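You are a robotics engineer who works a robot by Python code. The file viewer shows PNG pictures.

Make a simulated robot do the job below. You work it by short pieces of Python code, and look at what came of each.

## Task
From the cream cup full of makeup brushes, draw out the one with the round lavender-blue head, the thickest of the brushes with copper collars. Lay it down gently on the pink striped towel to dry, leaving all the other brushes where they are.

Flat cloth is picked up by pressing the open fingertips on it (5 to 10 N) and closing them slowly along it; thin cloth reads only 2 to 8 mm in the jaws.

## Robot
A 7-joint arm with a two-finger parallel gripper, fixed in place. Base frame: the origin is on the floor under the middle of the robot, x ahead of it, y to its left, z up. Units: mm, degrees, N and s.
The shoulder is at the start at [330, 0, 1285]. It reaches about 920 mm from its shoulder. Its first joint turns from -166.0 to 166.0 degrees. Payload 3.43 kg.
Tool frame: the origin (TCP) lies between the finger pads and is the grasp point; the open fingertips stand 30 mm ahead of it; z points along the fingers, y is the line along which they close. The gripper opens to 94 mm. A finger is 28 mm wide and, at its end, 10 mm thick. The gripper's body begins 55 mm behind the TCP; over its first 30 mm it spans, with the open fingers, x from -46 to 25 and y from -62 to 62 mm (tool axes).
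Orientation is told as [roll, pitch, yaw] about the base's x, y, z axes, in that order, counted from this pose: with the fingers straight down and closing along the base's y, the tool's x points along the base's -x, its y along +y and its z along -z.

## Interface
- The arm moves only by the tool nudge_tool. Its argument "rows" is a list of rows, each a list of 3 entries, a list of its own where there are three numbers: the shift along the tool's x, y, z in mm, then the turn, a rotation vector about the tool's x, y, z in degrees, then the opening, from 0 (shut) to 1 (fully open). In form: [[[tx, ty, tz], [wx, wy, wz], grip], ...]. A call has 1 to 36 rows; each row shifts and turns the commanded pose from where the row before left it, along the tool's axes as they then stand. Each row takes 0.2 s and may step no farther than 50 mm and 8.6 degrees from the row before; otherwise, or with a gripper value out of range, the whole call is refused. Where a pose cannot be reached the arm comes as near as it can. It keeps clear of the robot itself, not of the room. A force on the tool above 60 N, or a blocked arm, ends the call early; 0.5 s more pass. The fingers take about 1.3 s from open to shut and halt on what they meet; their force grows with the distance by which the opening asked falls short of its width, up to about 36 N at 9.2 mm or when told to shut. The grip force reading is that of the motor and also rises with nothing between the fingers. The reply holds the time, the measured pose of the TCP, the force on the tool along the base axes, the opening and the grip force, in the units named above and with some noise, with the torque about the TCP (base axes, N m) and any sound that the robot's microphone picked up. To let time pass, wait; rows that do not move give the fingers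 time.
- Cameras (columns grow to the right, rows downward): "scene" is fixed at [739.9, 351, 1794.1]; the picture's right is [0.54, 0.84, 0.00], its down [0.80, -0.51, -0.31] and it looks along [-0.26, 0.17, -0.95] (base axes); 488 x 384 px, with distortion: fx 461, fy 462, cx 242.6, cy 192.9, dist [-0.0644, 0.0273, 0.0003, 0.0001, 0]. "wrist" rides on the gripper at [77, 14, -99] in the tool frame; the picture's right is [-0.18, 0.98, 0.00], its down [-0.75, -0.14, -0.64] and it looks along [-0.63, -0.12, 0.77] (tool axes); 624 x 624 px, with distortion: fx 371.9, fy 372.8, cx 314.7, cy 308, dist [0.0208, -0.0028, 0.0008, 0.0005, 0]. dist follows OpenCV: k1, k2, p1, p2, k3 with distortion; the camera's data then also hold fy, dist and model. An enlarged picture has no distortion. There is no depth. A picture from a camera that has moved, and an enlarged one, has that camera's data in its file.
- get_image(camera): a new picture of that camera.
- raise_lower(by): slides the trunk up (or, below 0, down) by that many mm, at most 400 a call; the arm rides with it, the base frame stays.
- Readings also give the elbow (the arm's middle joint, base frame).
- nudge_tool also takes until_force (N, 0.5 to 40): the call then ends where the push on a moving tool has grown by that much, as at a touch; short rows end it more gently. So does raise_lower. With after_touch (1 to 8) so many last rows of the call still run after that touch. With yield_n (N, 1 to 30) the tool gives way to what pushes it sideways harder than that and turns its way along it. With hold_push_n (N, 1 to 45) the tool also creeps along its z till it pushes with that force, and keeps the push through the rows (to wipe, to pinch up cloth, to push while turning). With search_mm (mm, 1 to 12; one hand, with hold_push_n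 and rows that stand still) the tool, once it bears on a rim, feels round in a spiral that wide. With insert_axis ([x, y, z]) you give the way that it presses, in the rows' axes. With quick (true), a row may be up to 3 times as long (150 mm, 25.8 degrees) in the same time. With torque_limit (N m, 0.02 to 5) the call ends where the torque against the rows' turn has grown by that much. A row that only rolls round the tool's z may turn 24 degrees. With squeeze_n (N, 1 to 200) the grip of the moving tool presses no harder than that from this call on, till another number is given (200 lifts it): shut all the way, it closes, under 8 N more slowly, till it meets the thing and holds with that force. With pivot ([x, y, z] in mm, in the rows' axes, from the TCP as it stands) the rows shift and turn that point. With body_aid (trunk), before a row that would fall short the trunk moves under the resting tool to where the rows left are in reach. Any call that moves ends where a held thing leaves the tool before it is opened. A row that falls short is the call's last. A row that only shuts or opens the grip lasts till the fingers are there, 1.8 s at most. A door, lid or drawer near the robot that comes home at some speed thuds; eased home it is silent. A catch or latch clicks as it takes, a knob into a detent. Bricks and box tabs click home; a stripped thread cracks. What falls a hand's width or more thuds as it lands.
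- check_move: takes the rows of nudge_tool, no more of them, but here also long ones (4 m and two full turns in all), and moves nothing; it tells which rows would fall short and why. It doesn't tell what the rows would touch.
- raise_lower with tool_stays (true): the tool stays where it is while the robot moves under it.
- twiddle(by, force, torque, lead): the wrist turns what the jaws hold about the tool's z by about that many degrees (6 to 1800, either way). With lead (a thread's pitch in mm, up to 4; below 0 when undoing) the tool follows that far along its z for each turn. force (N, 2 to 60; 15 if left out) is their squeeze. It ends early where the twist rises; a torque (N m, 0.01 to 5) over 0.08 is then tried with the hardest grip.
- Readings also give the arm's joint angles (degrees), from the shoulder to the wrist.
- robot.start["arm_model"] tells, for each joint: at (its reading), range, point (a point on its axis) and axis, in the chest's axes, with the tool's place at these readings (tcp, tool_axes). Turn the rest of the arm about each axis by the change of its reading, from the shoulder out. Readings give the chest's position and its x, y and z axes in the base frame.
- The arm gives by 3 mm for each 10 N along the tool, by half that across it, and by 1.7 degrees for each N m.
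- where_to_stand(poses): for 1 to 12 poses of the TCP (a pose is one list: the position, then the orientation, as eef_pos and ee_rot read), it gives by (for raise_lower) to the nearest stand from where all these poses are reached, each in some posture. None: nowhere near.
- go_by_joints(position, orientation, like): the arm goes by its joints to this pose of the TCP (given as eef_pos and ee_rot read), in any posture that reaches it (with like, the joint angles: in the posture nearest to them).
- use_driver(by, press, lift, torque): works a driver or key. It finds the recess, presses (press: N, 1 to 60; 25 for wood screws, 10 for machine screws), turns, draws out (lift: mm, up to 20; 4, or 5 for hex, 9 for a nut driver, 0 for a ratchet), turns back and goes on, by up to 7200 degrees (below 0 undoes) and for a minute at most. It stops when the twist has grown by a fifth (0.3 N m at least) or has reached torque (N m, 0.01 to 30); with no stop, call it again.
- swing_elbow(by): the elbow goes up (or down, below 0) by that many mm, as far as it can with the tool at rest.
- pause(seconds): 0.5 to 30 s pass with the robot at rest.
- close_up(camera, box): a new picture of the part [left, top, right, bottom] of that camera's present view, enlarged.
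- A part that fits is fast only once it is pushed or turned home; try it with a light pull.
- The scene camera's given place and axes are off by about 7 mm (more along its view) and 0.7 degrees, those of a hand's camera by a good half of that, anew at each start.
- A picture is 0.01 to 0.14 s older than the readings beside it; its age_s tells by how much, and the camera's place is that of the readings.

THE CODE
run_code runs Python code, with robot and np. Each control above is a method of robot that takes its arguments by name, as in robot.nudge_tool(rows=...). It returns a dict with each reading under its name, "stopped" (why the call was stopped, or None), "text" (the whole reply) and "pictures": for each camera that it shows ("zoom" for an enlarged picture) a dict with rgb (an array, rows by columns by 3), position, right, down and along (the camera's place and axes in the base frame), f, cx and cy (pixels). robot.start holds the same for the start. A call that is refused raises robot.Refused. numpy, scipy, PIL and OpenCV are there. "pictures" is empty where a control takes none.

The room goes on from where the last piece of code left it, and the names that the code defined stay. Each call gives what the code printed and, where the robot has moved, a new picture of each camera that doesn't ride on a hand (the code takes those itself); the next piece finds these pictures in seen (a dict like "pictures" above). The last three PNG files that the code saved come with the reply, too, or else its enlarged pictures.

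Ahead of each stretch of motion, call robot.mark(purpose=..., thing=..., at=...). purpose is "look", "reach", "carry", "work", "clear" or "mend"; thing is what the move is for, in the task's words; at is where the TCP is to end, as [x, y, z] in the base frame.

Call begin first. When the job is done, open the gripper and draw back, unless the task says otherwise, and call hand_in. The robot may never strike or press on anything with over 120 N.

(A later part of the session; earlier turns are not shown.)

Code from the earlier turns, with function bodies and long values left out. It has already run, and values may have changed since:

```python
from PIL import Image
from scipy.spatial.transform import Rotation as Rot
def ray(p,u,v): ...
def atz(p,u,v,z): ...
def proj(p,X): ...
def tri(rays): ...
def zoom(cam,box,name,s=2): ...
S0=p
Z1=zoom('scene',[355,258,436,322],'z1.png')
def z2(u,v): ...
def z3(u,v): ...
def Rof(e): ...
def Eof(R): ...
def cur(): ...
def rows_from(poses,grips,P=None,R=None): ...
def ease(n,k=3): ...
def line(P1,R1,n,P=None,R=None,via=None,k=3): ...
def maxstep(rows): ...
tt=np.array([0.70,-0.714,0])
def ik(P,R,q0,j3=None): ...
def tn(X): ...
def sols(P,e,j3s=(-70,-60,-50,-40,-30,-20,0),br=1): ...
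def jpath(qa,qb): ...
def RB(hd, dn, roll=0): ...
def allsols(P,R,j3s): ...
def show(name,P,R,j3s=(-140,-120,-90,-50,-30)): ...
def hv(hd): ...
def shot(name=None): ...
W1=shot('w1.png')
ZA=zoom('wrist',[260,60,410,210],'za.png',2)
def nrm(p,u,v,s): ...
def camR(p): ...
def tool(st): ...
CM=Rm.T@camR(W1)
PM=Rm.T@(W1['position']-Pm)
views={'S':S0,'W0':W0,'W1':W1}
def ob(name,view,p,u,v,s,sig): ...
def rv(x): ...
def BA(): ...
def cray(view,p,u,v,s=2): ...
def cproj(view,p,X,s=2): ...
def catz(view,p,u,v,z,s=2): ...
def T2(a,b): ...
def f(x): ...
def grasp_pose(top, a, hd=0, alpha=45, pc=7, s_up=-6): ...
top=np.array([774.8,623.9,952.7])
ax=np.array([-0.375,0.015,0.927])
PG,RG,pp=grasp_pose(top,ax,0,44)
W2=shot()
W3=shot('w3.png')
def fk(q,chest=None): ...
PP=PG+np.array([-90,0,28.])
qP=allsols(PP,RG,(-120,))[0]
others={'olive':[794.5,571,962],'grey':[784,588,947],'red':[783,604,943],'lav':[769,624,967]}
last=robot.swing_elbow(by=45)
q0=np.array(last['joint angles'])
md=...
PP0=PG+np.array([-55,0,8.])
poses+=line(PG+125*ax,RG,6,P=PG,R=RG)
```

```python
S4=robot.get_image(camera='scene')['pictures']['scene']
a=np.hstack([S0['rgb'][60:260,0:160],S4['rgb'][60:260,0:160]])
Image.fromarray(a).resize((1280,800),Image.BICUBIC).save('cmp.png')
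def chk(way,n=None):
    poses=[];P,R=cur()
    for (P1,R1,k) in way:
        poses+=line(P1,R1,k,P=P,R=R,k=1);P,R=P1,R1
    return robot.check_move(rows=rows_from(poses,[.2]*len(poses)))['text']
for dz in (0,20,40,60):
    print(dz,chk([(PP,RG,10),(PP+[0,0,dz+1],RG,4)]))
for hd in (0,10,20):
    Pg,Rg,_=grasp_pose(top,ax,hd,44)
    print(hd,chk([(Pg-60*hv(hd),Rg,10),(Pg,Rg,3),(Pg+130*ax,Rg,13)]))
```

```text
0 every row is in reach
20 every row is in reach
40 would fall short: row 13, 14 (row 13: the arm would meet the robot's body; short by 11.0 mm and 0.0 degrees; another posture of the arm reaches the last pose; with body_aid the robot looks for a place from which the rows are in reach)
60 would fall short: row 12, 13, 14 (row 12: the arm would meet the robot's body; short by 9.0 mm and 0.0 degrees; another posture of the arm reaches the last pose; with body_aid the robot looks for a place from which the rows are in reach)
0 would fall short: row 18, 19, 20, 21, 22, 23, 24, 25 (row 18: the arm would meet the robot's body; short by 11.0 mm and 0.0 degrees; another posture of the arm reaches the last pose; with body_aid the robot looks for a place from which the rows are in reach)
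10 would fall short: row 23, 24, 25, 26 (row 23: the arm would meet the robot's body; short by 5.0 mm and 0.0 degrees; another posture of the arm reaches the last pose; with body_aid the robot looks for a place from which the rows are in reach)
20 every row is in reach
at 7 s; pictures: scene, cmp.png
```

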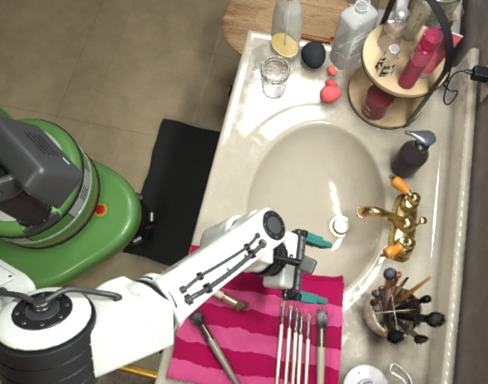

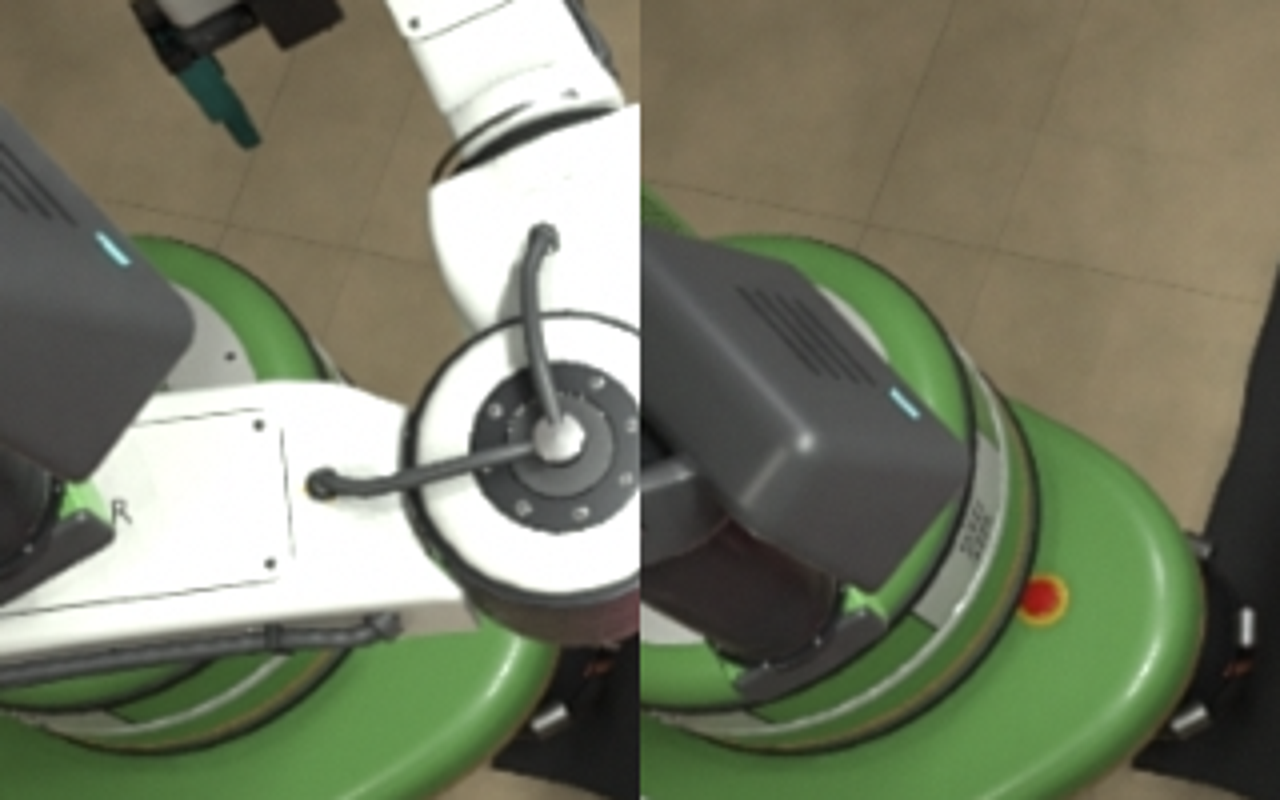

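```python
def clear(qa,qb):
    md=1e9;zl=1e9;et=0;ov=-99
    for s in np.linspace(0,1,21):
        q=qa+(qb-qa)*s;P,R,pt=fk(q)
        for y in (-57,-47,47,57):
            for x in (-14,14):
                X=P+R@[x,y,30];md=min(md,min(np.linalg.norm(X-np.array(o)) for o in others.values()))
        zl=min(zl,(P+R@[-46,0,-55])[2]-62*abs(R[2,1]));et=max(et,pt[3]@tt)
        if s>.3: ov=max(ov,q[1]-(81+(q[0]+59.6)*.97))
    return 'head %.0f low %.0f elbow_t %.0f over %.1f'%(md,zl,et,ov)
for hd in (0,5,10):
    Pg,Rg,_=grasp_pose(top,ax,hd,44)
    for back,up in ((90,20),(75,12)):
        Pp=Pg-back*hv(hd)+[0,0,up]
        for q in allsols(Pp,Rg,(-115,-105,-98)): print(hd,back,q,clear(q0,q))
```

```text
0 90 [ -55.7   91.4 -115.    46.5 -137.4   92.1  108.1] head 34 low 939 elbow_t 317 over 6.6
0 90 [ -53.4   87.9 -105.    48.3 -147.4   95.6  105. ] head 37 low 939 elbow_t 317 over 1.4
0 90 [ -52.1   85.1  -98.    49.7 -154.6   97.8  102.3] head 40 low 939 elbow_t 317 over 0.2
0 75 [ -55.4   90.3 -115.    44.1 -138.3   90.   107.3] head 29 low 931 elbow_t 317 over 5.2
0 75 [ -53.2   87.  -105.    46.  -148.2   93.3  104.3] head 31 low 931 elbow_t 317 over 1.1
0 75 [ -51.8   84.3  -98.    47.4 -155.3   95.4  101.8] head 35 low 931 elbow_t 317 over -0.1
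5 90 [ -51.3   93.1 -115.    56.1 -138.7   91.9  107.9] head 39 low 937 elbow_t 317 over 4.0
5 90 [ -48.6   88.8 -105.    57.9 -148.6   95.8  103.8] head 44 low 937 elbow_t 317 over 0.3
5 90 [ -47.1   85.3  -98.    59.3 -155.8   98.3  100.4] head 45 low 937 elbow_t 317 over -1.2
5 75 [ -51.    91.9 -115.    53.7 -139.6   89.7  106.9] head 34 low 929 elbow_t 317 over 2.6
5 75 [ -48.4   87.8 -105.    55.4 -149.5   93.5  103. ] head 36 low 929 elbow_t 317 over -0.1
5 75 [ -46.9   84.5  -98.    56.9 -156.6   95.8   99.8] head 39 low 929 elbow_t 317 over -1.5
10 90 [ -47.3   94.5 -115.    64.1 -139.9   90.8  106.9] head 44 low 936 elbow_t 317 over 1.7
10 90 [ -44.4   89.5 -105.    65.8 -149.6   95.1  102. ] head 47 low 936 elbow_t 317 over -0.8
10 90 [ -42.7   85.5  -98.    67.2 -156.8   97.8   97.9] head 50 low 936 elbow_t 317 over -2.4
10 75 [ -47.1   93.3 -115.    61.5 -141.    88.7  105.9] head 38 low 928 elbow_t 317 over 1.2
10 75 [ -44.2   88.5 -105.    63.3 -150.6   92.7  101.1] head 43 low 928 elbow_t 317 over -1.1
10 75 [ -42.5   84.6  -98.    64.7 -157.6   95.2   97.2] head 44 low 928 elbow_t 317 over -2.7
at 7 s; pictures: none, as the robot has not moved
```

```python
PG,RG,pp=grasp_pose(top,ax,5,44)
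PP=PG-75*hv(5)+[0,0,14]
qP=allsols(PP,RG,(-101,))[0];print(qP,clear(q0,qP))
robot.mark(purpose='reach',thing='lavender-blue brush',at=[float(x) for x in PP])
last=robot.go_by_joints(position=[float(x) for x in PP],orientation=[float(x) for x in Eof(RG)],like=[float(x) for x in qP])
print(last['text'])
W3=shot('w3.png');st3=last
c=proj(W3,[780,624,935]);print(c)
ZD=zoom('wrist',[int(c[0])-90,max(0,int(c[1])-90),int(c[0])+90,max(0,int(c[1])-90)+180],'zd.png',2)
Z1b=zoom('scene',[355,258,436,322],'z1b.png')
```

```text
[ -47.4   86.2 -101.    56.4 -153.3   94.9  101.1] head 38 low 931 elbow_t 317 over -0.8
Traceback (most recent call last):
  File "code22", line 5, in <module>
    last=robot.go_by_joints(position=[float(x) for x in PP],orientation=[float(x) for x in Eof(RG)],like=[float(x) for x in qP])
Refused: it found no way there; nothing moved
at 7 s; pictures: scene
```

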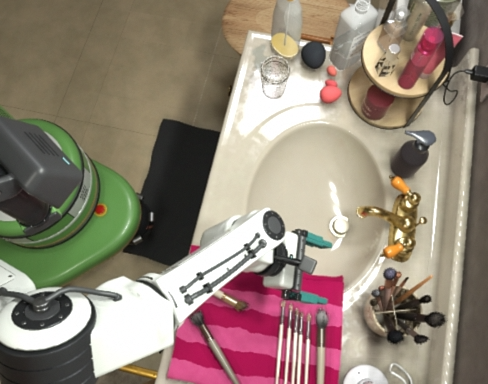

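```python
def worst(P,R):
    qs=allsols(P,R,(-130,-110,-95,-80,-65))
    return max(fk(q)[2][3]@tt for q in qs) if qs else None
for hd,dn,Pi in ((35,35,[675,555,975]),(28,32,[670,570,980]),(22,30,[665,585,985]),(15,28,[660,595,990])):
    R=RB(hd,dn);Pi=np.array(Pi,float)
    print(hd,'worst elbow t',worst(Pi,R))
    for q in allsols(Pi,R,(-125,-115,-105)): print('  ',q,clear(q0,q))
```

```text
35 worst elbow t 356.5282732482897
   [ -32.3  112.  -125.    90.6 -129.6   59.6  110.3] head 72 low 952 elbow_t 317 over 4.5
   [ -27.2  105.6 -115.    91.3 -134.4   65.7  103.7] head 71 low 952 elbow_t 317 over -0.9
   [ -23.    97.8 -105.    92.2 -140.1   71.9   96.1] head 72 low 951 elbow_t 332 over -4.5
28 worst elbow t 323.70435763474705
   [ -37.1  110.  -125.    85.7 -128.7   67.3  113.1] head 68 low 952 elbow_t 317 over 7.2
   [ -32.3  104.1 -115.    86.5 -134.8   73.3  107.4] head 66 low 952 elbow_t 317 over 0.1
   [ -28.4   96.8 -105.    87.7 -141.8   79.2  100.5] head 67 low 952 elbow_t 317 over -3.2
22 worst elbow t 281.4923785175755
   [ -41.5  108.2 -125.    79.6 -127.    73.1  113.7] head 62 low 952 elbow_t 317 over 9.6
   [ -37.1  102.7 -115.    80.5 -134.1   78.8  108.8] head 61 low 952 elbow_t 317 over 1.1
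   [ -33.6   96.1 -105.    81.8 -142.    84.4  102.8] head 62 low 952 elbow_t 317 over -1.9
15 worst elbow t 246.82037411352363
   [ -45.9  106.1 -125.    72.8 -125.3   79.3  114.3] head 57 low 952 elbow_t 317 over 11.8
   [ -41.9  101.1 -115.    73.9 -133.3   84.8  110.1] head 55 low 952 elbow_t 317 over 3.0
   [ -38.7   95.2 -105.    75.2 -142.1   90.1  104.9] head 57 low 952 elbow_t 317 over -0.7
at 7 s; pictures: none, as the robot has not moved
```

```python
PI=np.array([668,585,985.]);RI=RB(22,30)
qI=allsols(PI,RI,(-105,))[0];print(qI,clear(q0,qI))
robot.mark(purpose='reach',thing='lavender-blue brush',at=[float(x) for x in PI])
last=robot.go_by_joints(position=[float(x) for x in PI],orientation=[float(x) for x in Eof(RI)],like=[float(x) for x in qI])
print(last['text'])
W3=shot('w3.png');st3=last
c=proj(W3,[780,624,935]);print(c)
ZD=zoom('wrist',[int(c[0])-90,max(0,int(c[1])-90),int(c[0])+90,max(0,int(c[1])-90)+180],'zd.png',2)
Z1b=zoom('scene',[355,258,436,322],'z1b.png')
```

```text
[ -33.4   96.1 -105.    81.6 -142.1   84.1  102.6] head 61 low 952 elbow_t 317 over -2.0
time_s: 8.7
eef_pos: [668.0, 584.0, 985.3]
ee_rot: [0.3, 60.1, -157.6]
ft_force: [0.2, 0.1, 0.0]
ft_torque: [0.03, -0.02, 0.01]
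gripper_width: 93.8
grasp_force: 0.0
joint angles: [-33.9, 97.3, -106.9, 81.5, -140.8, 83.1, 103.7]
elbow: [614.6, 235.9, 1225.1]
trunk travel left (down, up): [-381.0, 229.0]
chest position: [328.6, 0.8, 1187.5]
chest axes: [[1.0, -0.0001, -0.0002], [0.0001, 1.0, -0.0002], [0.0002, 0.0002, 1.0]]
stops so far: 1
[316.8 135.3]
at 9 s; pictures: scene, w3.png, zd.png, z1b.png
```

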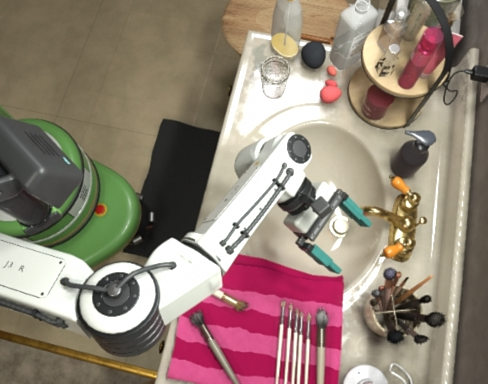

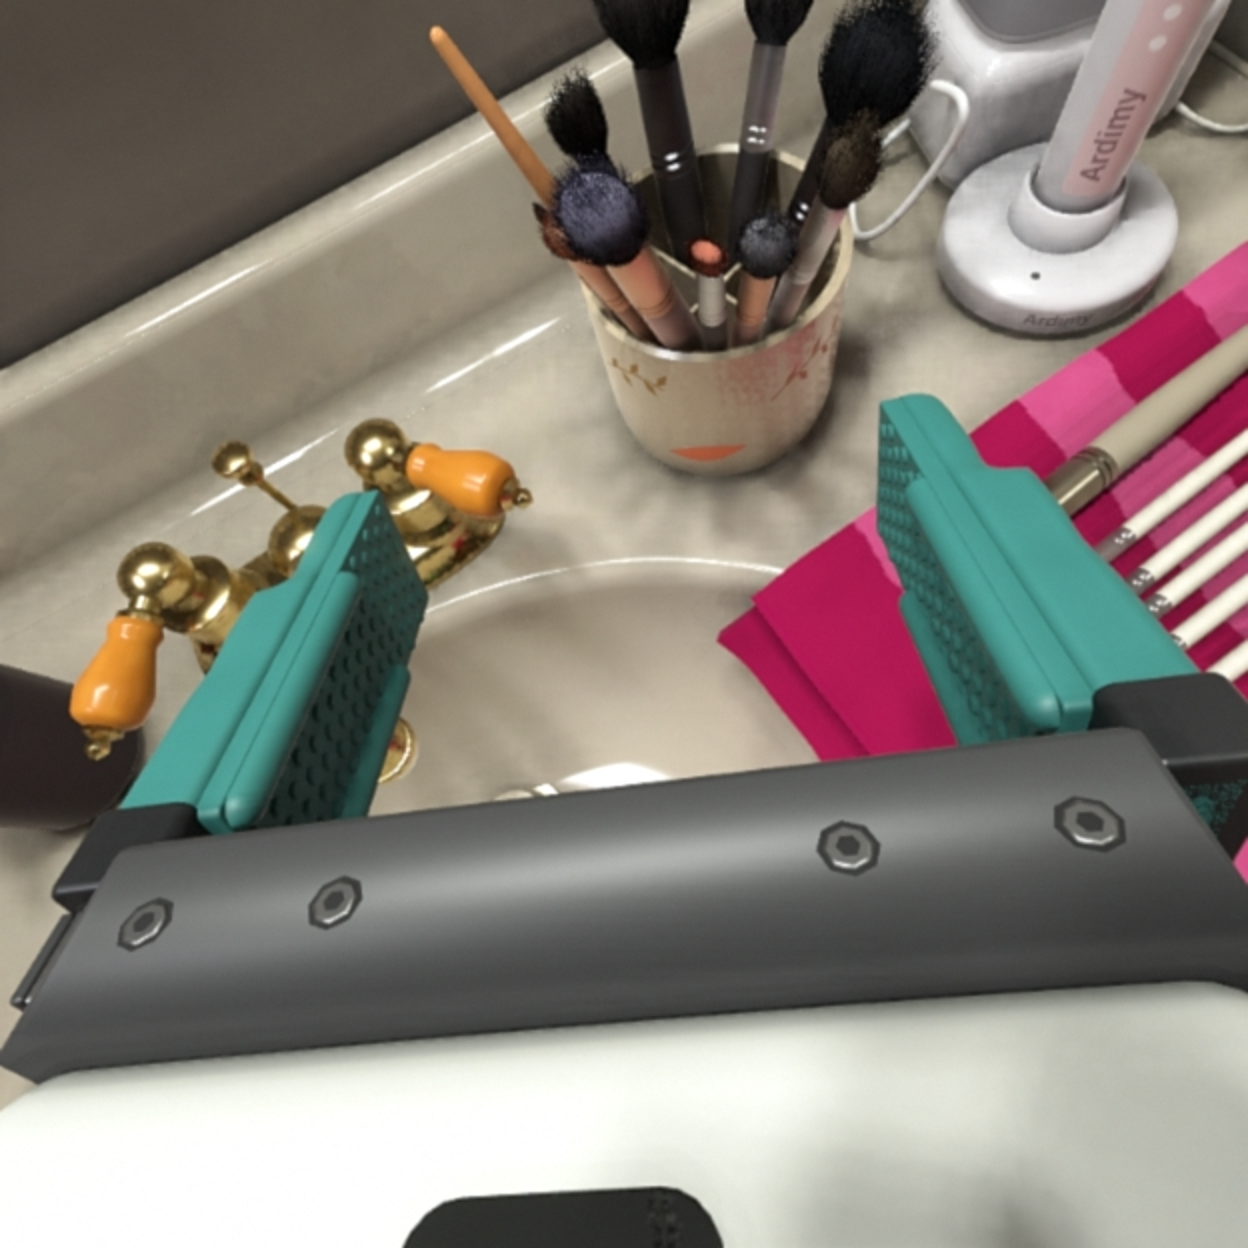

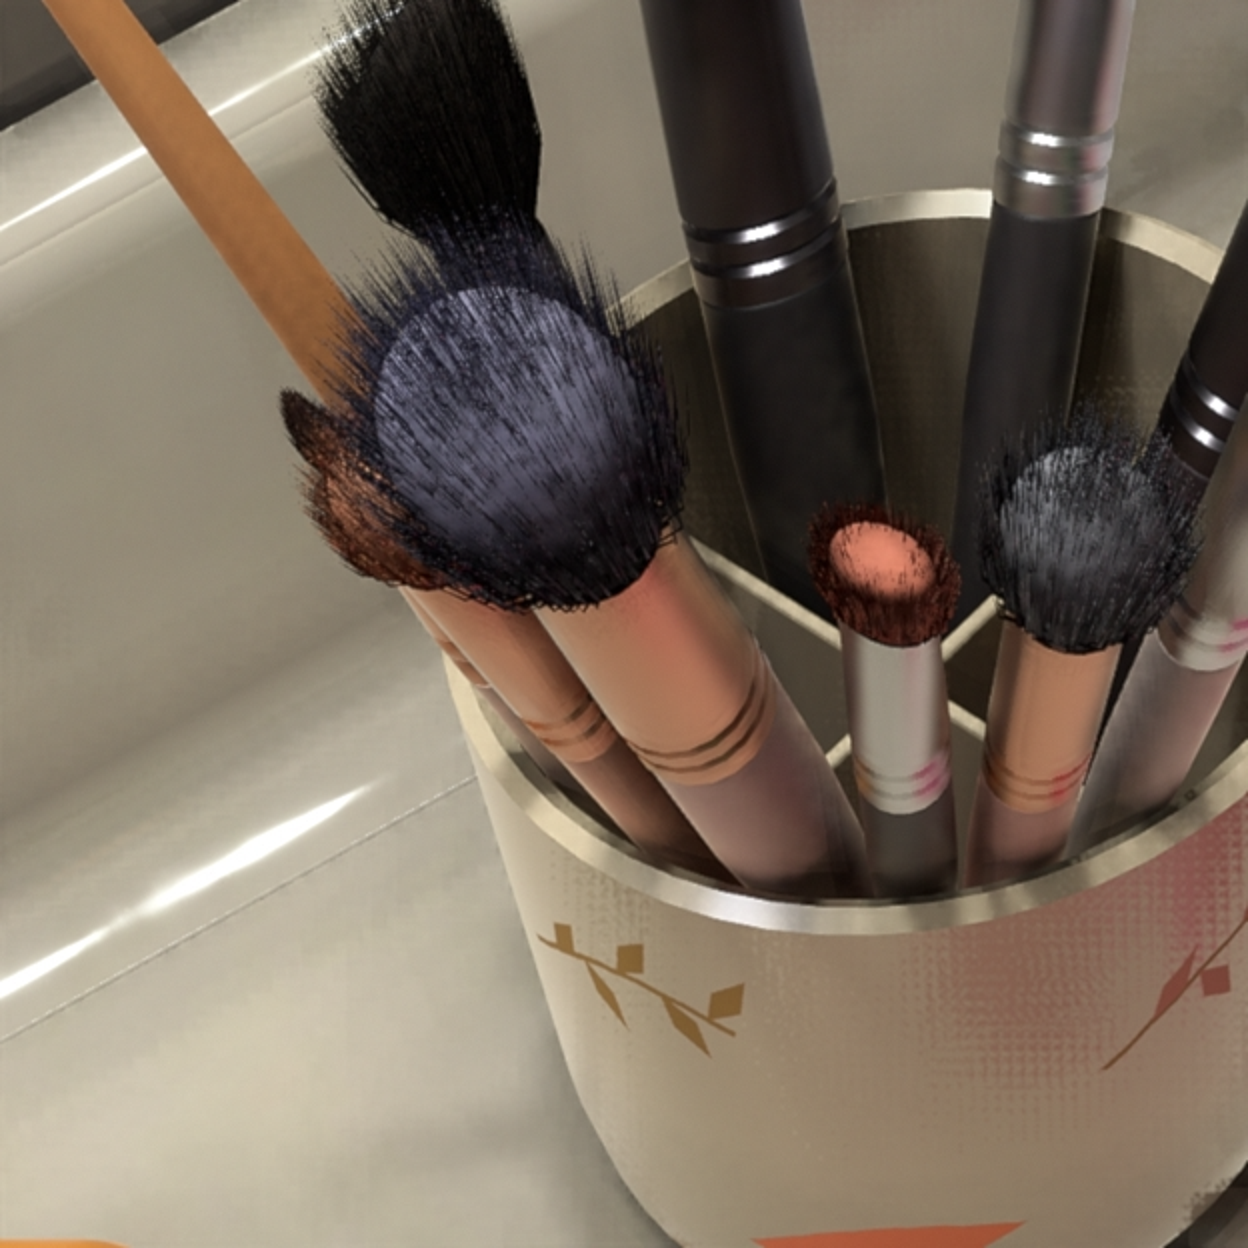

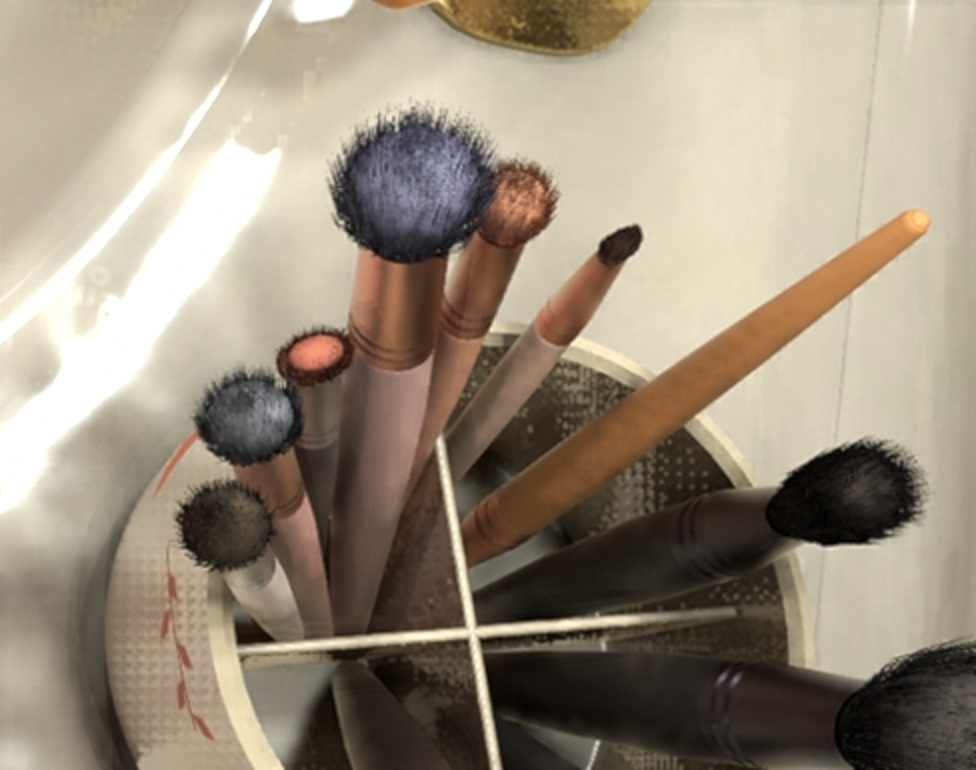

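```python
views['W2']=W2;views['W3']=W3
for n,(u,v) in dict(dot=(1156,205),knob=(141,22),tc1=(641,441),tc2=(604,468),cross=(748,48),ballR=(300,80),ballL=(38,128)).items(): ob(n,'W2',W2,u,v,2,2)
for n,(u,v) in dict(dot=(1036,275),knob=(231,460),tc1=(754,597),tc2=(718,640),ballR=(377,450),ballL=(152,577),olive=(850,155)).items(): ob(n,'W3',W3,u,v,2,2.5)
ob('ballR','W1',W1,428,260,2,2);ob('ballL','W1',W1,233,283,2,2)
ob('otop','S',Z1,918,218,2,3);ob('otop','W3',W3,437,34,2,2)
for n,(u,v,s) in dict(lav=(520,440,12),red=(885,572,7),grey=(1090,542,8),lcb=(697,712,7),rcb=(904,778,6),gcb=(1037,780,6),bcb=(567,725,7),brown=(378,512,12)).items(): ob(n,'W3',ZD,u,v,2,s)
for n,(u,v) in dict(lcb=(391,345),rcb=(318,440),gcb=(280,500),bcb=(463,322),brown=(520,203)).items(): ob(n,'S',Z1,u,v,2,5)
for n,(u,v) in dict(lcb=(525,570),rcb=(712,720),gcb=(862,785)).items(): ob(n,'W1',ZA,u,v,2,10)
C,pts,xb=BA()
print('collar top',tri([cray('S',Z1,405,235),cray('W1',ZA,350,435),cray('W3',ZD,595,555)]))
print('collar width',np.hypot(775-635,680-752)/2/ZD['f']*((pts['lcb']-C['W3'][0])@C['W3'][1][:,2]))
```

```text
cost 29.1 n 84 max 2.6
scene [-8.9 -2.9  2.8] [-1. -8. -2.] wrist [-0.1 -1.4  4.9] [-1. -0.  2.] grip [ 22.7  21.3  38.9 -62.5  12.6  29.7]
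b1 [712.1 445.7 818.5] [1.3 1.1 5.7]
b1b [740.2 423.7 816.4] [1.3 1.2 4.9]
b2 [726.5 454.8 818.6] [1.3 1.1 5.8]
b3 [741.2 460.1 815.8] [1.4 1.1 5.7]
b4 [750.1 466.1 813.6] [1.4 1.1 5.7]
b5 [764.9 473.9 818.6] [1.4 1.1 5.4]
ballL [676.9 805.1 861.4] [1.3 4.  3.7]
ballR [745.5 730.3 868.1] [1.4 2.8 3.4]
bcb [793.7 639.4 906.8] [1.5 1.2 2.7]
brown [781.4 645.5 943.1] [1.3 1.2 2.5]
cross [838.  621.  867.1] [1.3 1.1 2.5]
dark [795.4 657.4 935.2] [1.3 1.6 2.9]
dot [899.3 501.4 826.3] [1.7 1.1 3. ]
drain [623.5 688.  689.6] [ 2.7  6.8 19.2]
fc1 [492.5 350.5 795.4] [1.7 1.7 4.1]
fc2 [517.1 340.9 802.4] [1.7 1.7 4. ]
gcb [800.9 597.3 898.3] [1.3 1.  2.6]
grey [784.9 589.4 944.1] [1.2 0.9 2.3]
knob [724.6 780.  877.1] [1.3 2.5 2.8]
lav [769.7 626.1 963.5] [1.3 1.2 2.4]
lcb [789.4 624.7 915.5] [1.4 1.1 2.6]
olive [794.5 571.5 962.4] [1.1 0.9 2.2]
otip [736.1 663.8 872.5] [1.3 2.5 5.2]
otop [813.4 683.7 973.3] [1.2 1.1 2.1]
rcb [795.9 608.6 902.3] [1.4 1.  2.6]
red [783.2 604.8 940.6] [1.1 0.9 2.2]
tc1 [738.  582.  814.5] [1.3 1.2 4.1]
tc2 [725.  594.5 788.8] [1.3 1.5 4.8]
collar top (array([775.5, 625.6, 948.2]), [0.2, 1.3, 1.2])
collar width 13.97434219542107
at 9 s; pictures: none, as the robot has not moved
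```

```python
for a,b,c in [((1115,632),(322,432),(148,330)),((1150,645),(335,375),(175,260)),((1080,636),(345,495),(203,420))]:
    print('spout',tri([cray('S',S0,*a,3),cray('W1',W1,*b),cray('W2',W2,*c)]))
top=np.array([775.5,625.6,948.8]);ax=np.array([-0.388,0.025,0.921]);ax/=np.linalg.norm(ax)
PG,RG,pp=grasp_pose(top,ax,3,44,7,-3)
PP=PG-12*pp-16*RG[:,2]
print(PG,PP,'body low edge',PP+RG@[-46,0,-55])
poses=line(PP,RG,12,via=PP-45*RG[:,2]+[0,0,5])
rows=rows_from(poses,[0.215]*12);print(maxstep(rows))
more=line(PG,RG,3,P=PP,R=RG)+line(PG+45*ax,RG,4,P=PG,R=RG)
RO=Rot.from_rotvec(ax*np.radians(25)).as_matrix()@RG
GP=top-10*ax
PO=GP+150*ax+RO@(RG.T@(PG-GP))
more+=line(PO,RO,8,P=PG+45*ax,R=RG)
t=robot.check_move(rows=rows_from(poses+more,[.2]*len(poses+more)))['text'];print(t,worst(PO,RO),Eof(RO))
```

```text
spout (array([653.3, 704.4, 875. ]), [4.2, 3.5, 1.6])
spout (array([674.5, 721. , 870.3]), [5.1, 4.8, 2.4])
spout (array([638.6, 691.9, 848.9]), [3.1, 2.3, 2.4])
[752.9 624.  940.8] [727.  622.7 942. ] body low edge [659.2 618.  919.1]
(np.float64(9.177026189850151), np.float64(2.2276409887874897))
would fall short: row 21 (row 21: the arm would meet the robot's body; short by 12.0 mm and 3.0 degrees; another posture of the arm reaches the last pose; with body_aid the robot looks for a place from which the rows are in reach) 271.28347641660974 [  27.2   63.  -128.9]
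at 9 s; pictures: scene
```

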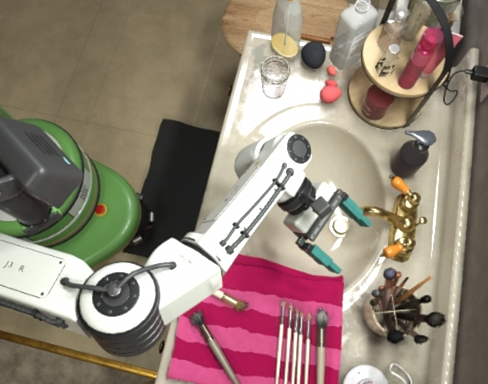

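```python
def draw(PG,RG,GP,ax,lifts,yaws):
    out=[]
    for h,y in zip(lifts,yaws):
        R=Rot.from_rotvec(ax*np.radians(y)).as_matrix()@RG
        out.append((GP+h*ax+R@(RG.T@(PG-GP)),R))
    return out
lifts=[4,11,20,30,41,53,66,80,95,110,125,138,146,150]
yaws=[0,0,0,1,3.5,6.5,9.5,12.5,15.5,18.5,21,23,24.5,25]
for hd in (3,6):
    Pg,Rg,p_=grasp_pose(top,ax,hd,44,7,-3)
    Pp=Pg-12*p_-16*Rg[:,2]
    po=line(Pp,Rg,12,via=Pp-45*Rg[:,2]+[0,0,5])+line(Pg,Rg,3,P=Pp,R=Rg)+draw(Pg,Rg,GP,ax,lifts,yaws)
    print(hd,robot.check_move(rows=rows_from(po,[.2]*len(po)))['text'])
```

```text
3 every row is in reach
6 every row is in reach
at 9 s; pictures: scene
```

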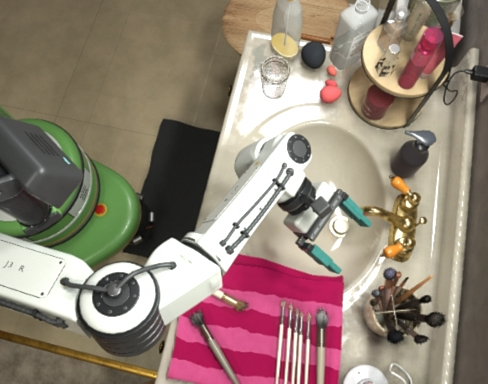

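```python
PG,RG,pp=grasp_pose(top,ax,4,44,7,-3)
PP=PG-12*pp-16*RG[:,2]
poses=line(PP,RG,11,via=PP-45*RG[:,2]+[0,0,5])
robot.mark(purpose='reach',thing='lavender-blue brush',at=[float(x) for x in PG])
last=robot.nudge_tool(rows=rows_from(poses,[0.215]*11));print(last['text']);print(PP,Eof(RG))
W4=shot('w4.png');st4=last
c=proj(W4,[780,624,935]);print(c)
ZE=zoom('wrist',[int(c[0])-100,int(c[1])-100,int(c[0])+100,int(c[1])+100],'ze.png',2)
Z1c=zoom('scene',[345,240,426,304],'z1c.png')
```

```text
time_s: 11.9
eef_pos: [728.7, 624.2, 940.8]
ee_rot: [8.2, 68.0, -168.8]
ft_force: [0.0, 0.8, -0.6]
ft_torque: [0.0, 0.0, 0.0]
gripper_width: 20.3
grasp_force: 0.1
joint angles: [-49.5, 83.7, -99.9, 43.6, -155.8, 86.6, 97.7]
elbow: [541.0, 304.5, 1136.3]
joints allow a turn about the tool's z of: [70.0, 0.0]
trunk travel left (down, up): [-381.0, 229.0]
chest position: [331.5, 0.6, 1185.8]
chest axes: [[1.0, 0.0001, -0.0001], [-0.0001, 1.0, -0.0002], [0.0001, 0.0002, 1.0]]
stops so far: 1
[727.  621.8 942. ] [   8.8   68.4 -167.8]
[315.6 195.3]
at 12 s; pictures: scene, w4.png, ze.png, z1c.png
```

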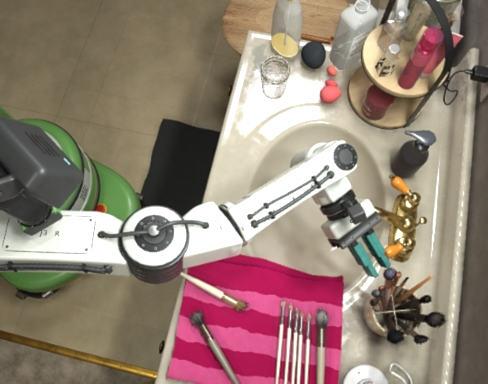

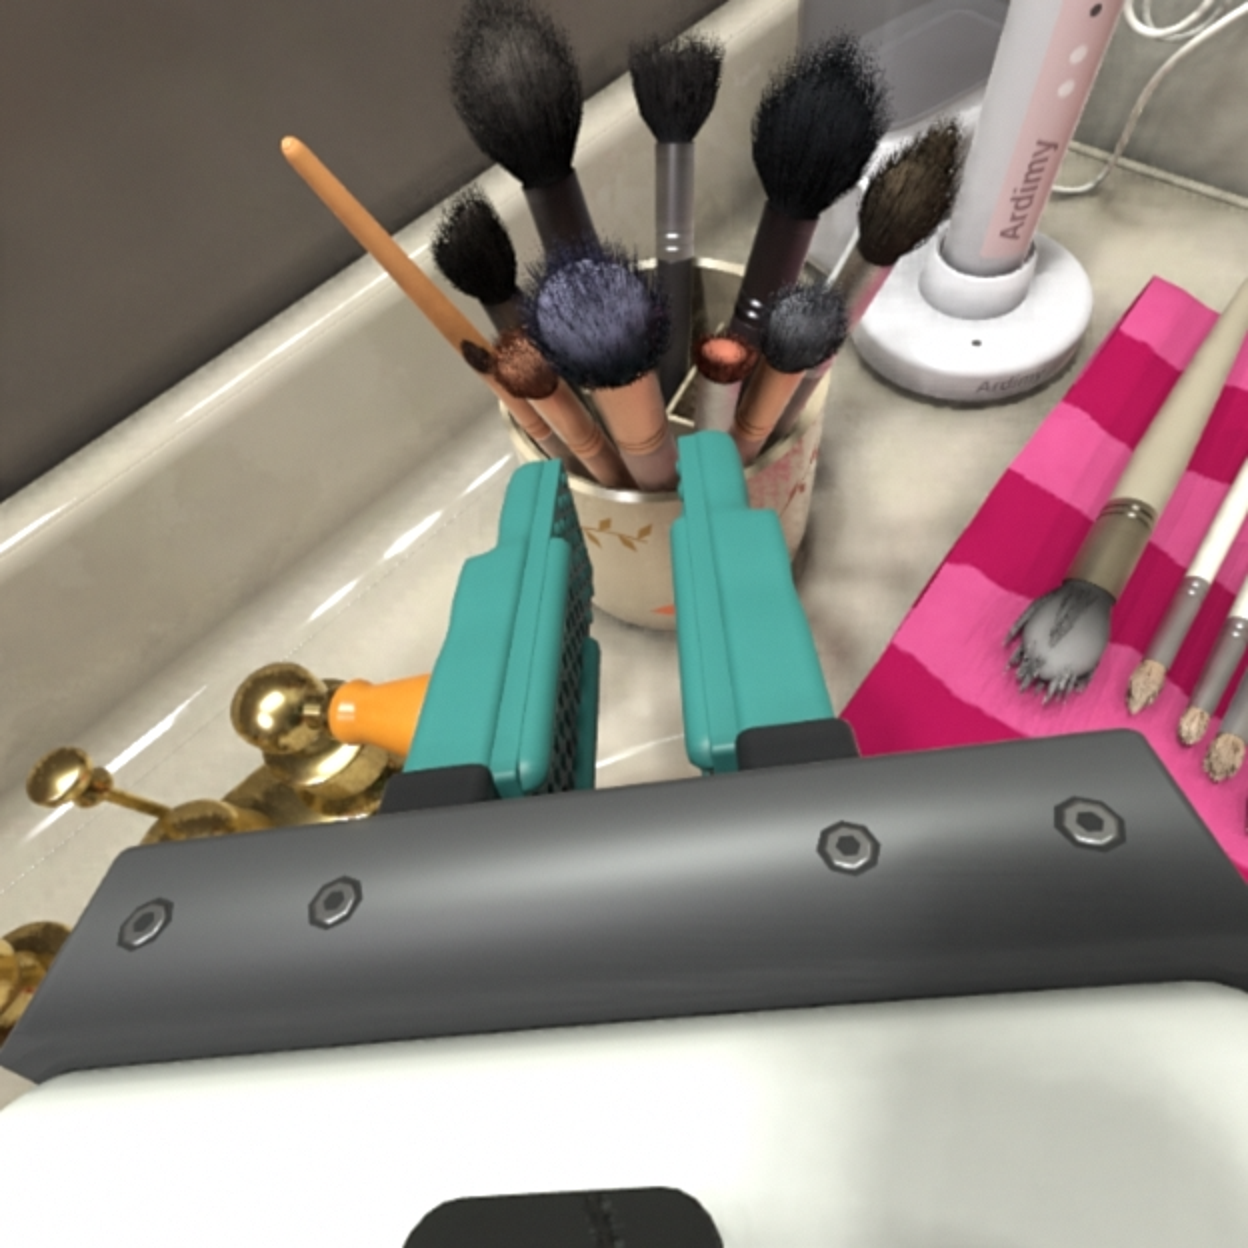

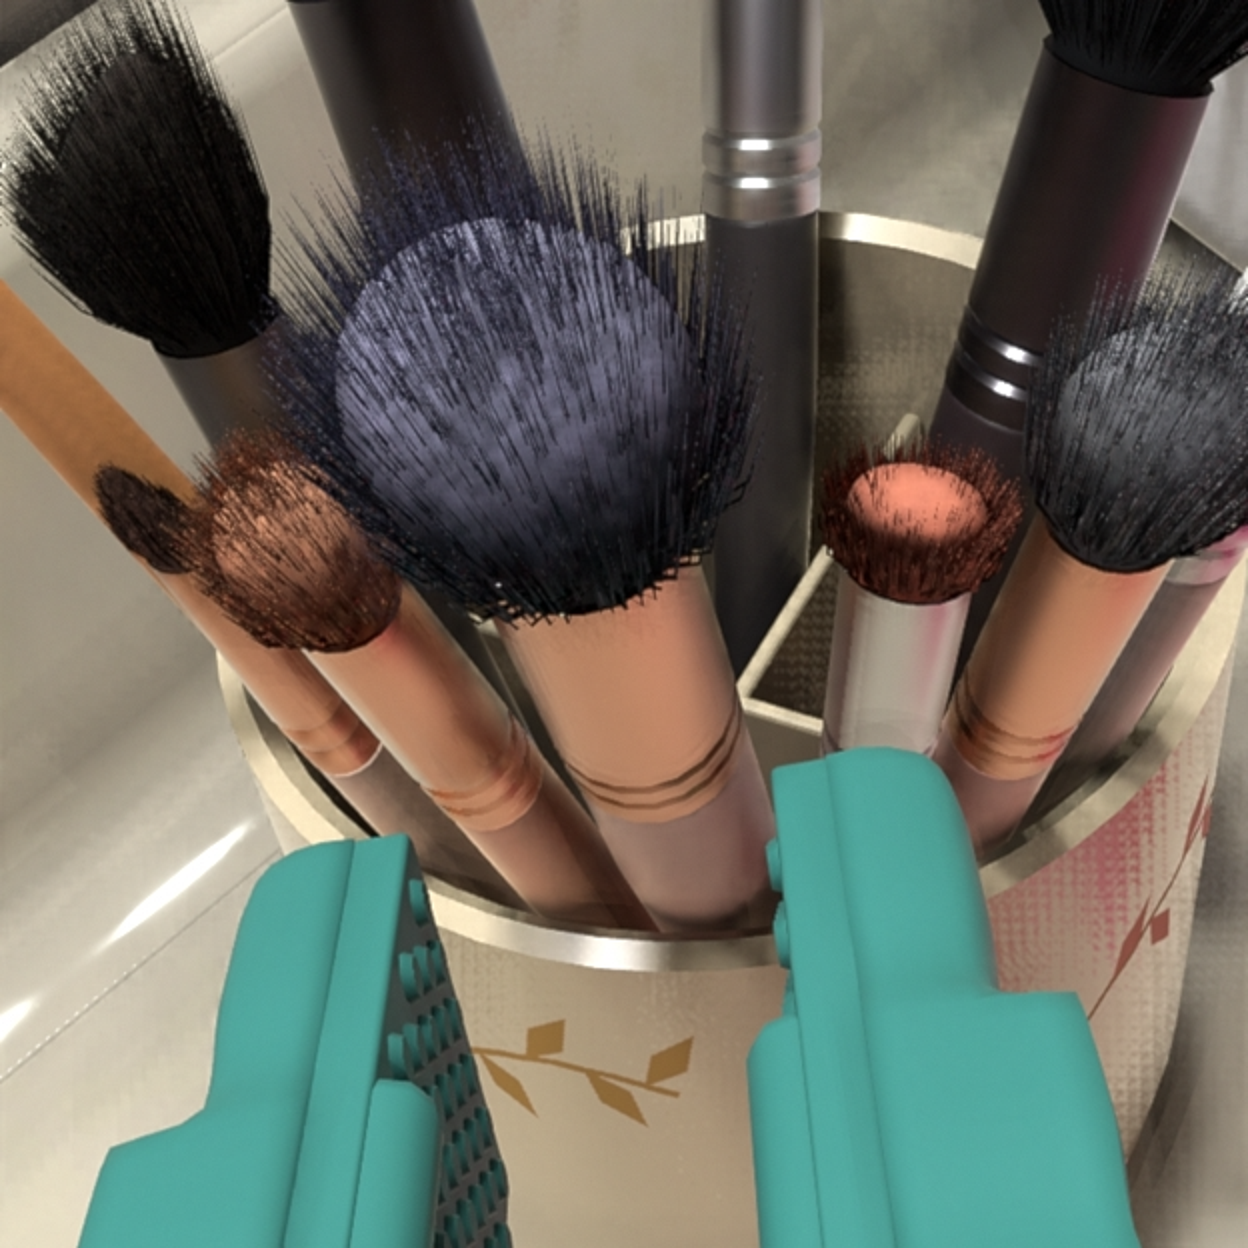

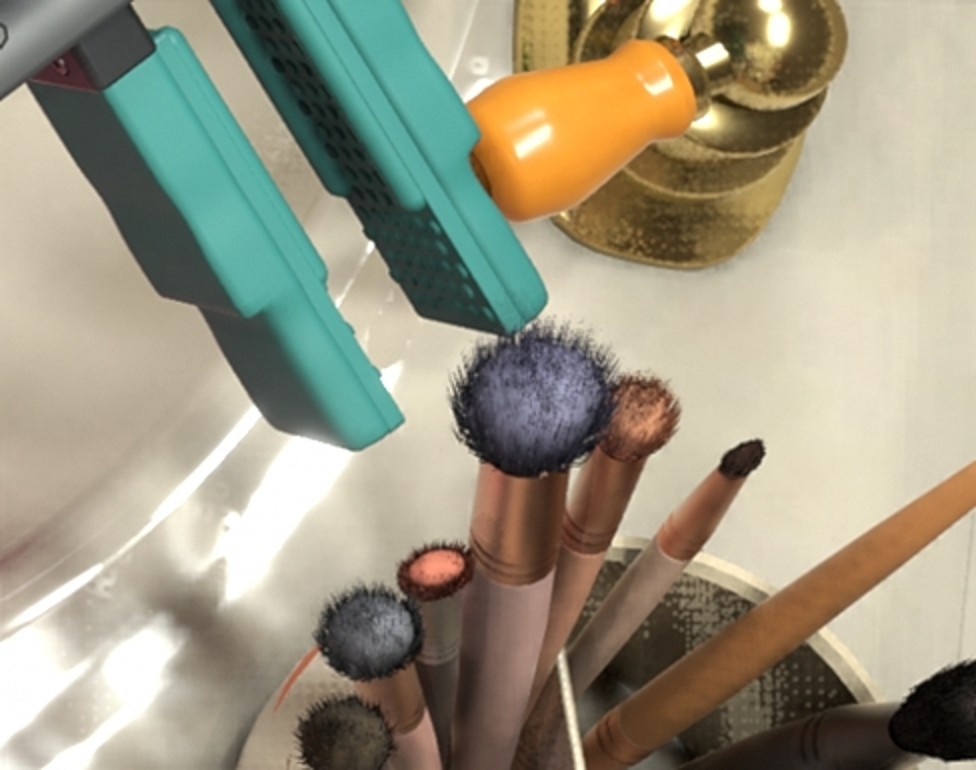

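```python
views['W4']=W4
for n,(u,v,s) in dict(lav=(520,395,15),red=(918,520,8),grey=(1150,425,12),lcb=(657,748,8),gcb=(1010,730,8),bcb=(482,780,8),brown=(297,548,8),dark=(145,517,8),cross=(742,700,6)).items(): ob(n,'W4',ZE,u,v,2,s)
for n,(u,v) in dict(dot=(977,343),knob=(58,777),ballR=(278,708),otop=(291,146)).items(): ob(n,'W4',W4,u,v,2,2.5)
C,pts,xb=BA()
# tool pose of W4 implied by the fit
Rt=C['W4'][1]@(CM@rv(xb[9:12])).T;Pt=C['W4'][0]-Rt@(PM+xb[6:9])
print('tool fit',Pt,'read',st4['eef_pos'])
print('tips (scene+wrist)')
for a,b in (((503,335),(407,835)),((404,422),(773,770))):
    X,e=tri([cray('S',Z1c,*a),cray('W4',ZE,*b)]);print(X,e,Rt.T@(X-Pt))
    o,d=cray('W4',ZE,*b);o=Rt.T@(o-Pt);d=Rt.T@d;print('  at z=29.7',o+d*(29.7-o[2])/d[2])
ct,e=tri([cray('S',Z1,405,235),cray('W1',ZA,350,435),cray('W3',ZD,595,555),cray('W4',ZE,575,525)]);print('collar top',ct,e)
for n,X in (('top',ct),('lcb',pts['lcb']),('lav',pts['lav']),('red',pts['red']),('brown',pts['brown'])): print(n,Rt.T@(X-Pt))
for uv in ((497,620),(700,565),(568,770),(742,712)):
    o,d=cray('W4',ZE,*uv);a=ct-pts['lcb'];n_=np.cross(a,d);n_/=np.linalg.norm(n_);print('edge offset',round((o-ct)@n_,1))
```

```text
cost 37.6 n 110 max 2.8
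scene [-8.7 -2.8  5.1] [-2. -7. -2.] wrist [ 0.8 -1.4  4.7] [-0. -0.  2.] grip [ 23.4  21.4  39.  -62.7  13.4  29.7]
b1 [712.7 446.  818.3] [1.1 1.1 5.7]
b1b [741.  423.9 816.3] [1.2 1.2 4.8]
b2 [727.2 455.1 818.4] [1.2 1.  5.7]
b3 [742.  460.5 815.6] [1.2 1.  5.6]
b4 [750.9 466.4 813.4] [1.2 1.  5.6]
b5 [765.8 474.2 818.5] [1.3 1.  5.3]
ballL [677.5 806.5 861.6] [1.2 3.8 3.5]
ballR [746.2 732.  867.6] [1.3 2.  2.8]
bcb [794.4 639.9 907.9] [1.3 0.8 2.3]
brown [782.  645.2 944.8] [1.2 0.8 2. ]
cross [838.8 621.5 867.7] [1.  0.7 2.2]
dark [796.2 658.4 936. ] [1.1 0.9 2. ]
dot [900.6 501.8 826.1] [1.4 0.9 2.7]
drain [624.3 688.4 690.9] [ 2.6  6.7 18.9]
fc1 [492.5 350.5 794.5] [1.7 1.7 3.8]
fc2 [517.2 340.9 801.5] [1.7 1.7 3.7]
gcb [801.6 597.7 899.7] [1.1 0.7 2.2]
grey [786.1 590.4 943.9] [1.  0.7 2. ]
knob [725.4 780.6 877.8] [1.1 2.2 2.6]
lav [770.6 627.  963.9] [1.2 0.8 2. ]
lcb [790.3 625.4 915.5] [1.2 0.7 2.2]
olive [795.2 572.  962.9] [1.  0.7 2. ]
otip [736.9 664.5 873. ] [1.1 2.3 5.1]
otop [814.3 684.6 973.6] [1.  0.8 1.8]
rcb [796.7 609.2 902.7] [1.2 0.8 2.4]
red [784.3 605.7 940.4] [0.9 0.6 1.9]
tc1 [738.8 582.6 814.5] [1.1 1.1 4. ]
tc2 [725.7 595.2 788.8] [1.2 1.3 4.7]
tool fit [729.6 624.9 940.1] read [728.7, 624.2, 940.8]
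tips (scene+wrist)
[760.8 637.1 941.5] [0.7, 0.7] [ 13.4 -10.1  29. ]
  at z=29.7 [ 13.3 -10.9  29.7]
[763.4 615.4 941.4] [0.4, 0.4] [12.7 11.6 30.6]
  at z=29.7 [13.4 11.3 29.7]
collar top [776.2 626.2 949.2] [0.3, 1.1, 1.4, 0.6]
top [25.3  2.1 40.2]
lcb [-0.9  2.1 65.5]
lav [37.   1.7 29.6]
red [18.7 22.6 50. ]
brown [ 24.7 -16.7  47.9]
edge offset 6.7
edge offset -6.4
edge offset 6.7
edge offset -6.9
at 12 s; pictures: none, as the robot has not moved
```

```python
pt_=np.array([.695,0,.719]);sh=np.array([9.4,1.8,22.6])
first=sh-10*pt_
steps=[first*.25,first*.4,first*.35,pt_*3.5,pt_*3,pt_*2,pt_*1.5]
rows=[[[float(x) for x in s],[0,0,0],0.178] for s in steps]
robot.mark(purpose='reach',thing='lavender-blue brush',at=[float(x) for x in cur()[0]+cur()[1]@sh])
last=robot.nudge_tool(rows=rows);print(last['text'])
W5=shot();st5=last
ZF=zoom('wrist',[215,130,415,330],'zf.png',2)
Z1d=zoom('scene',[350,248,431,312],'z1d.png')
```

```text
time_s: 13.5
eef_pos: [752.1, 623.3, 941.4]
ee_rot: [8.3, 68.1, -168.8]
ft_force: [-0.3, -0.8, -0.5]
ft_torque: [0.0, 0.01, 0.0]
gripper_width: 16.5
grasp_force: 0.0
joint angles: [-49.5, 84.2, -101.5, 39.5, -154.2, 82.5, 96.5]
elbow: [543.4, 301.2, 1142.5]
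joints allow a turn about the tool's z of: [80.0, 0.0]
trunk travel left (down, up): [-381.0, 229.0]
chest position: [330.3, -0.1, 1185.9]
chest axes: [[1.0, 0.0, -0.0002], [0.0, 1.0, -0.0001], [0.0002, 0.0001, 1.0]]
stops so far: 1
at 14 s; pictures: scene, zf.png, z1d.png
```

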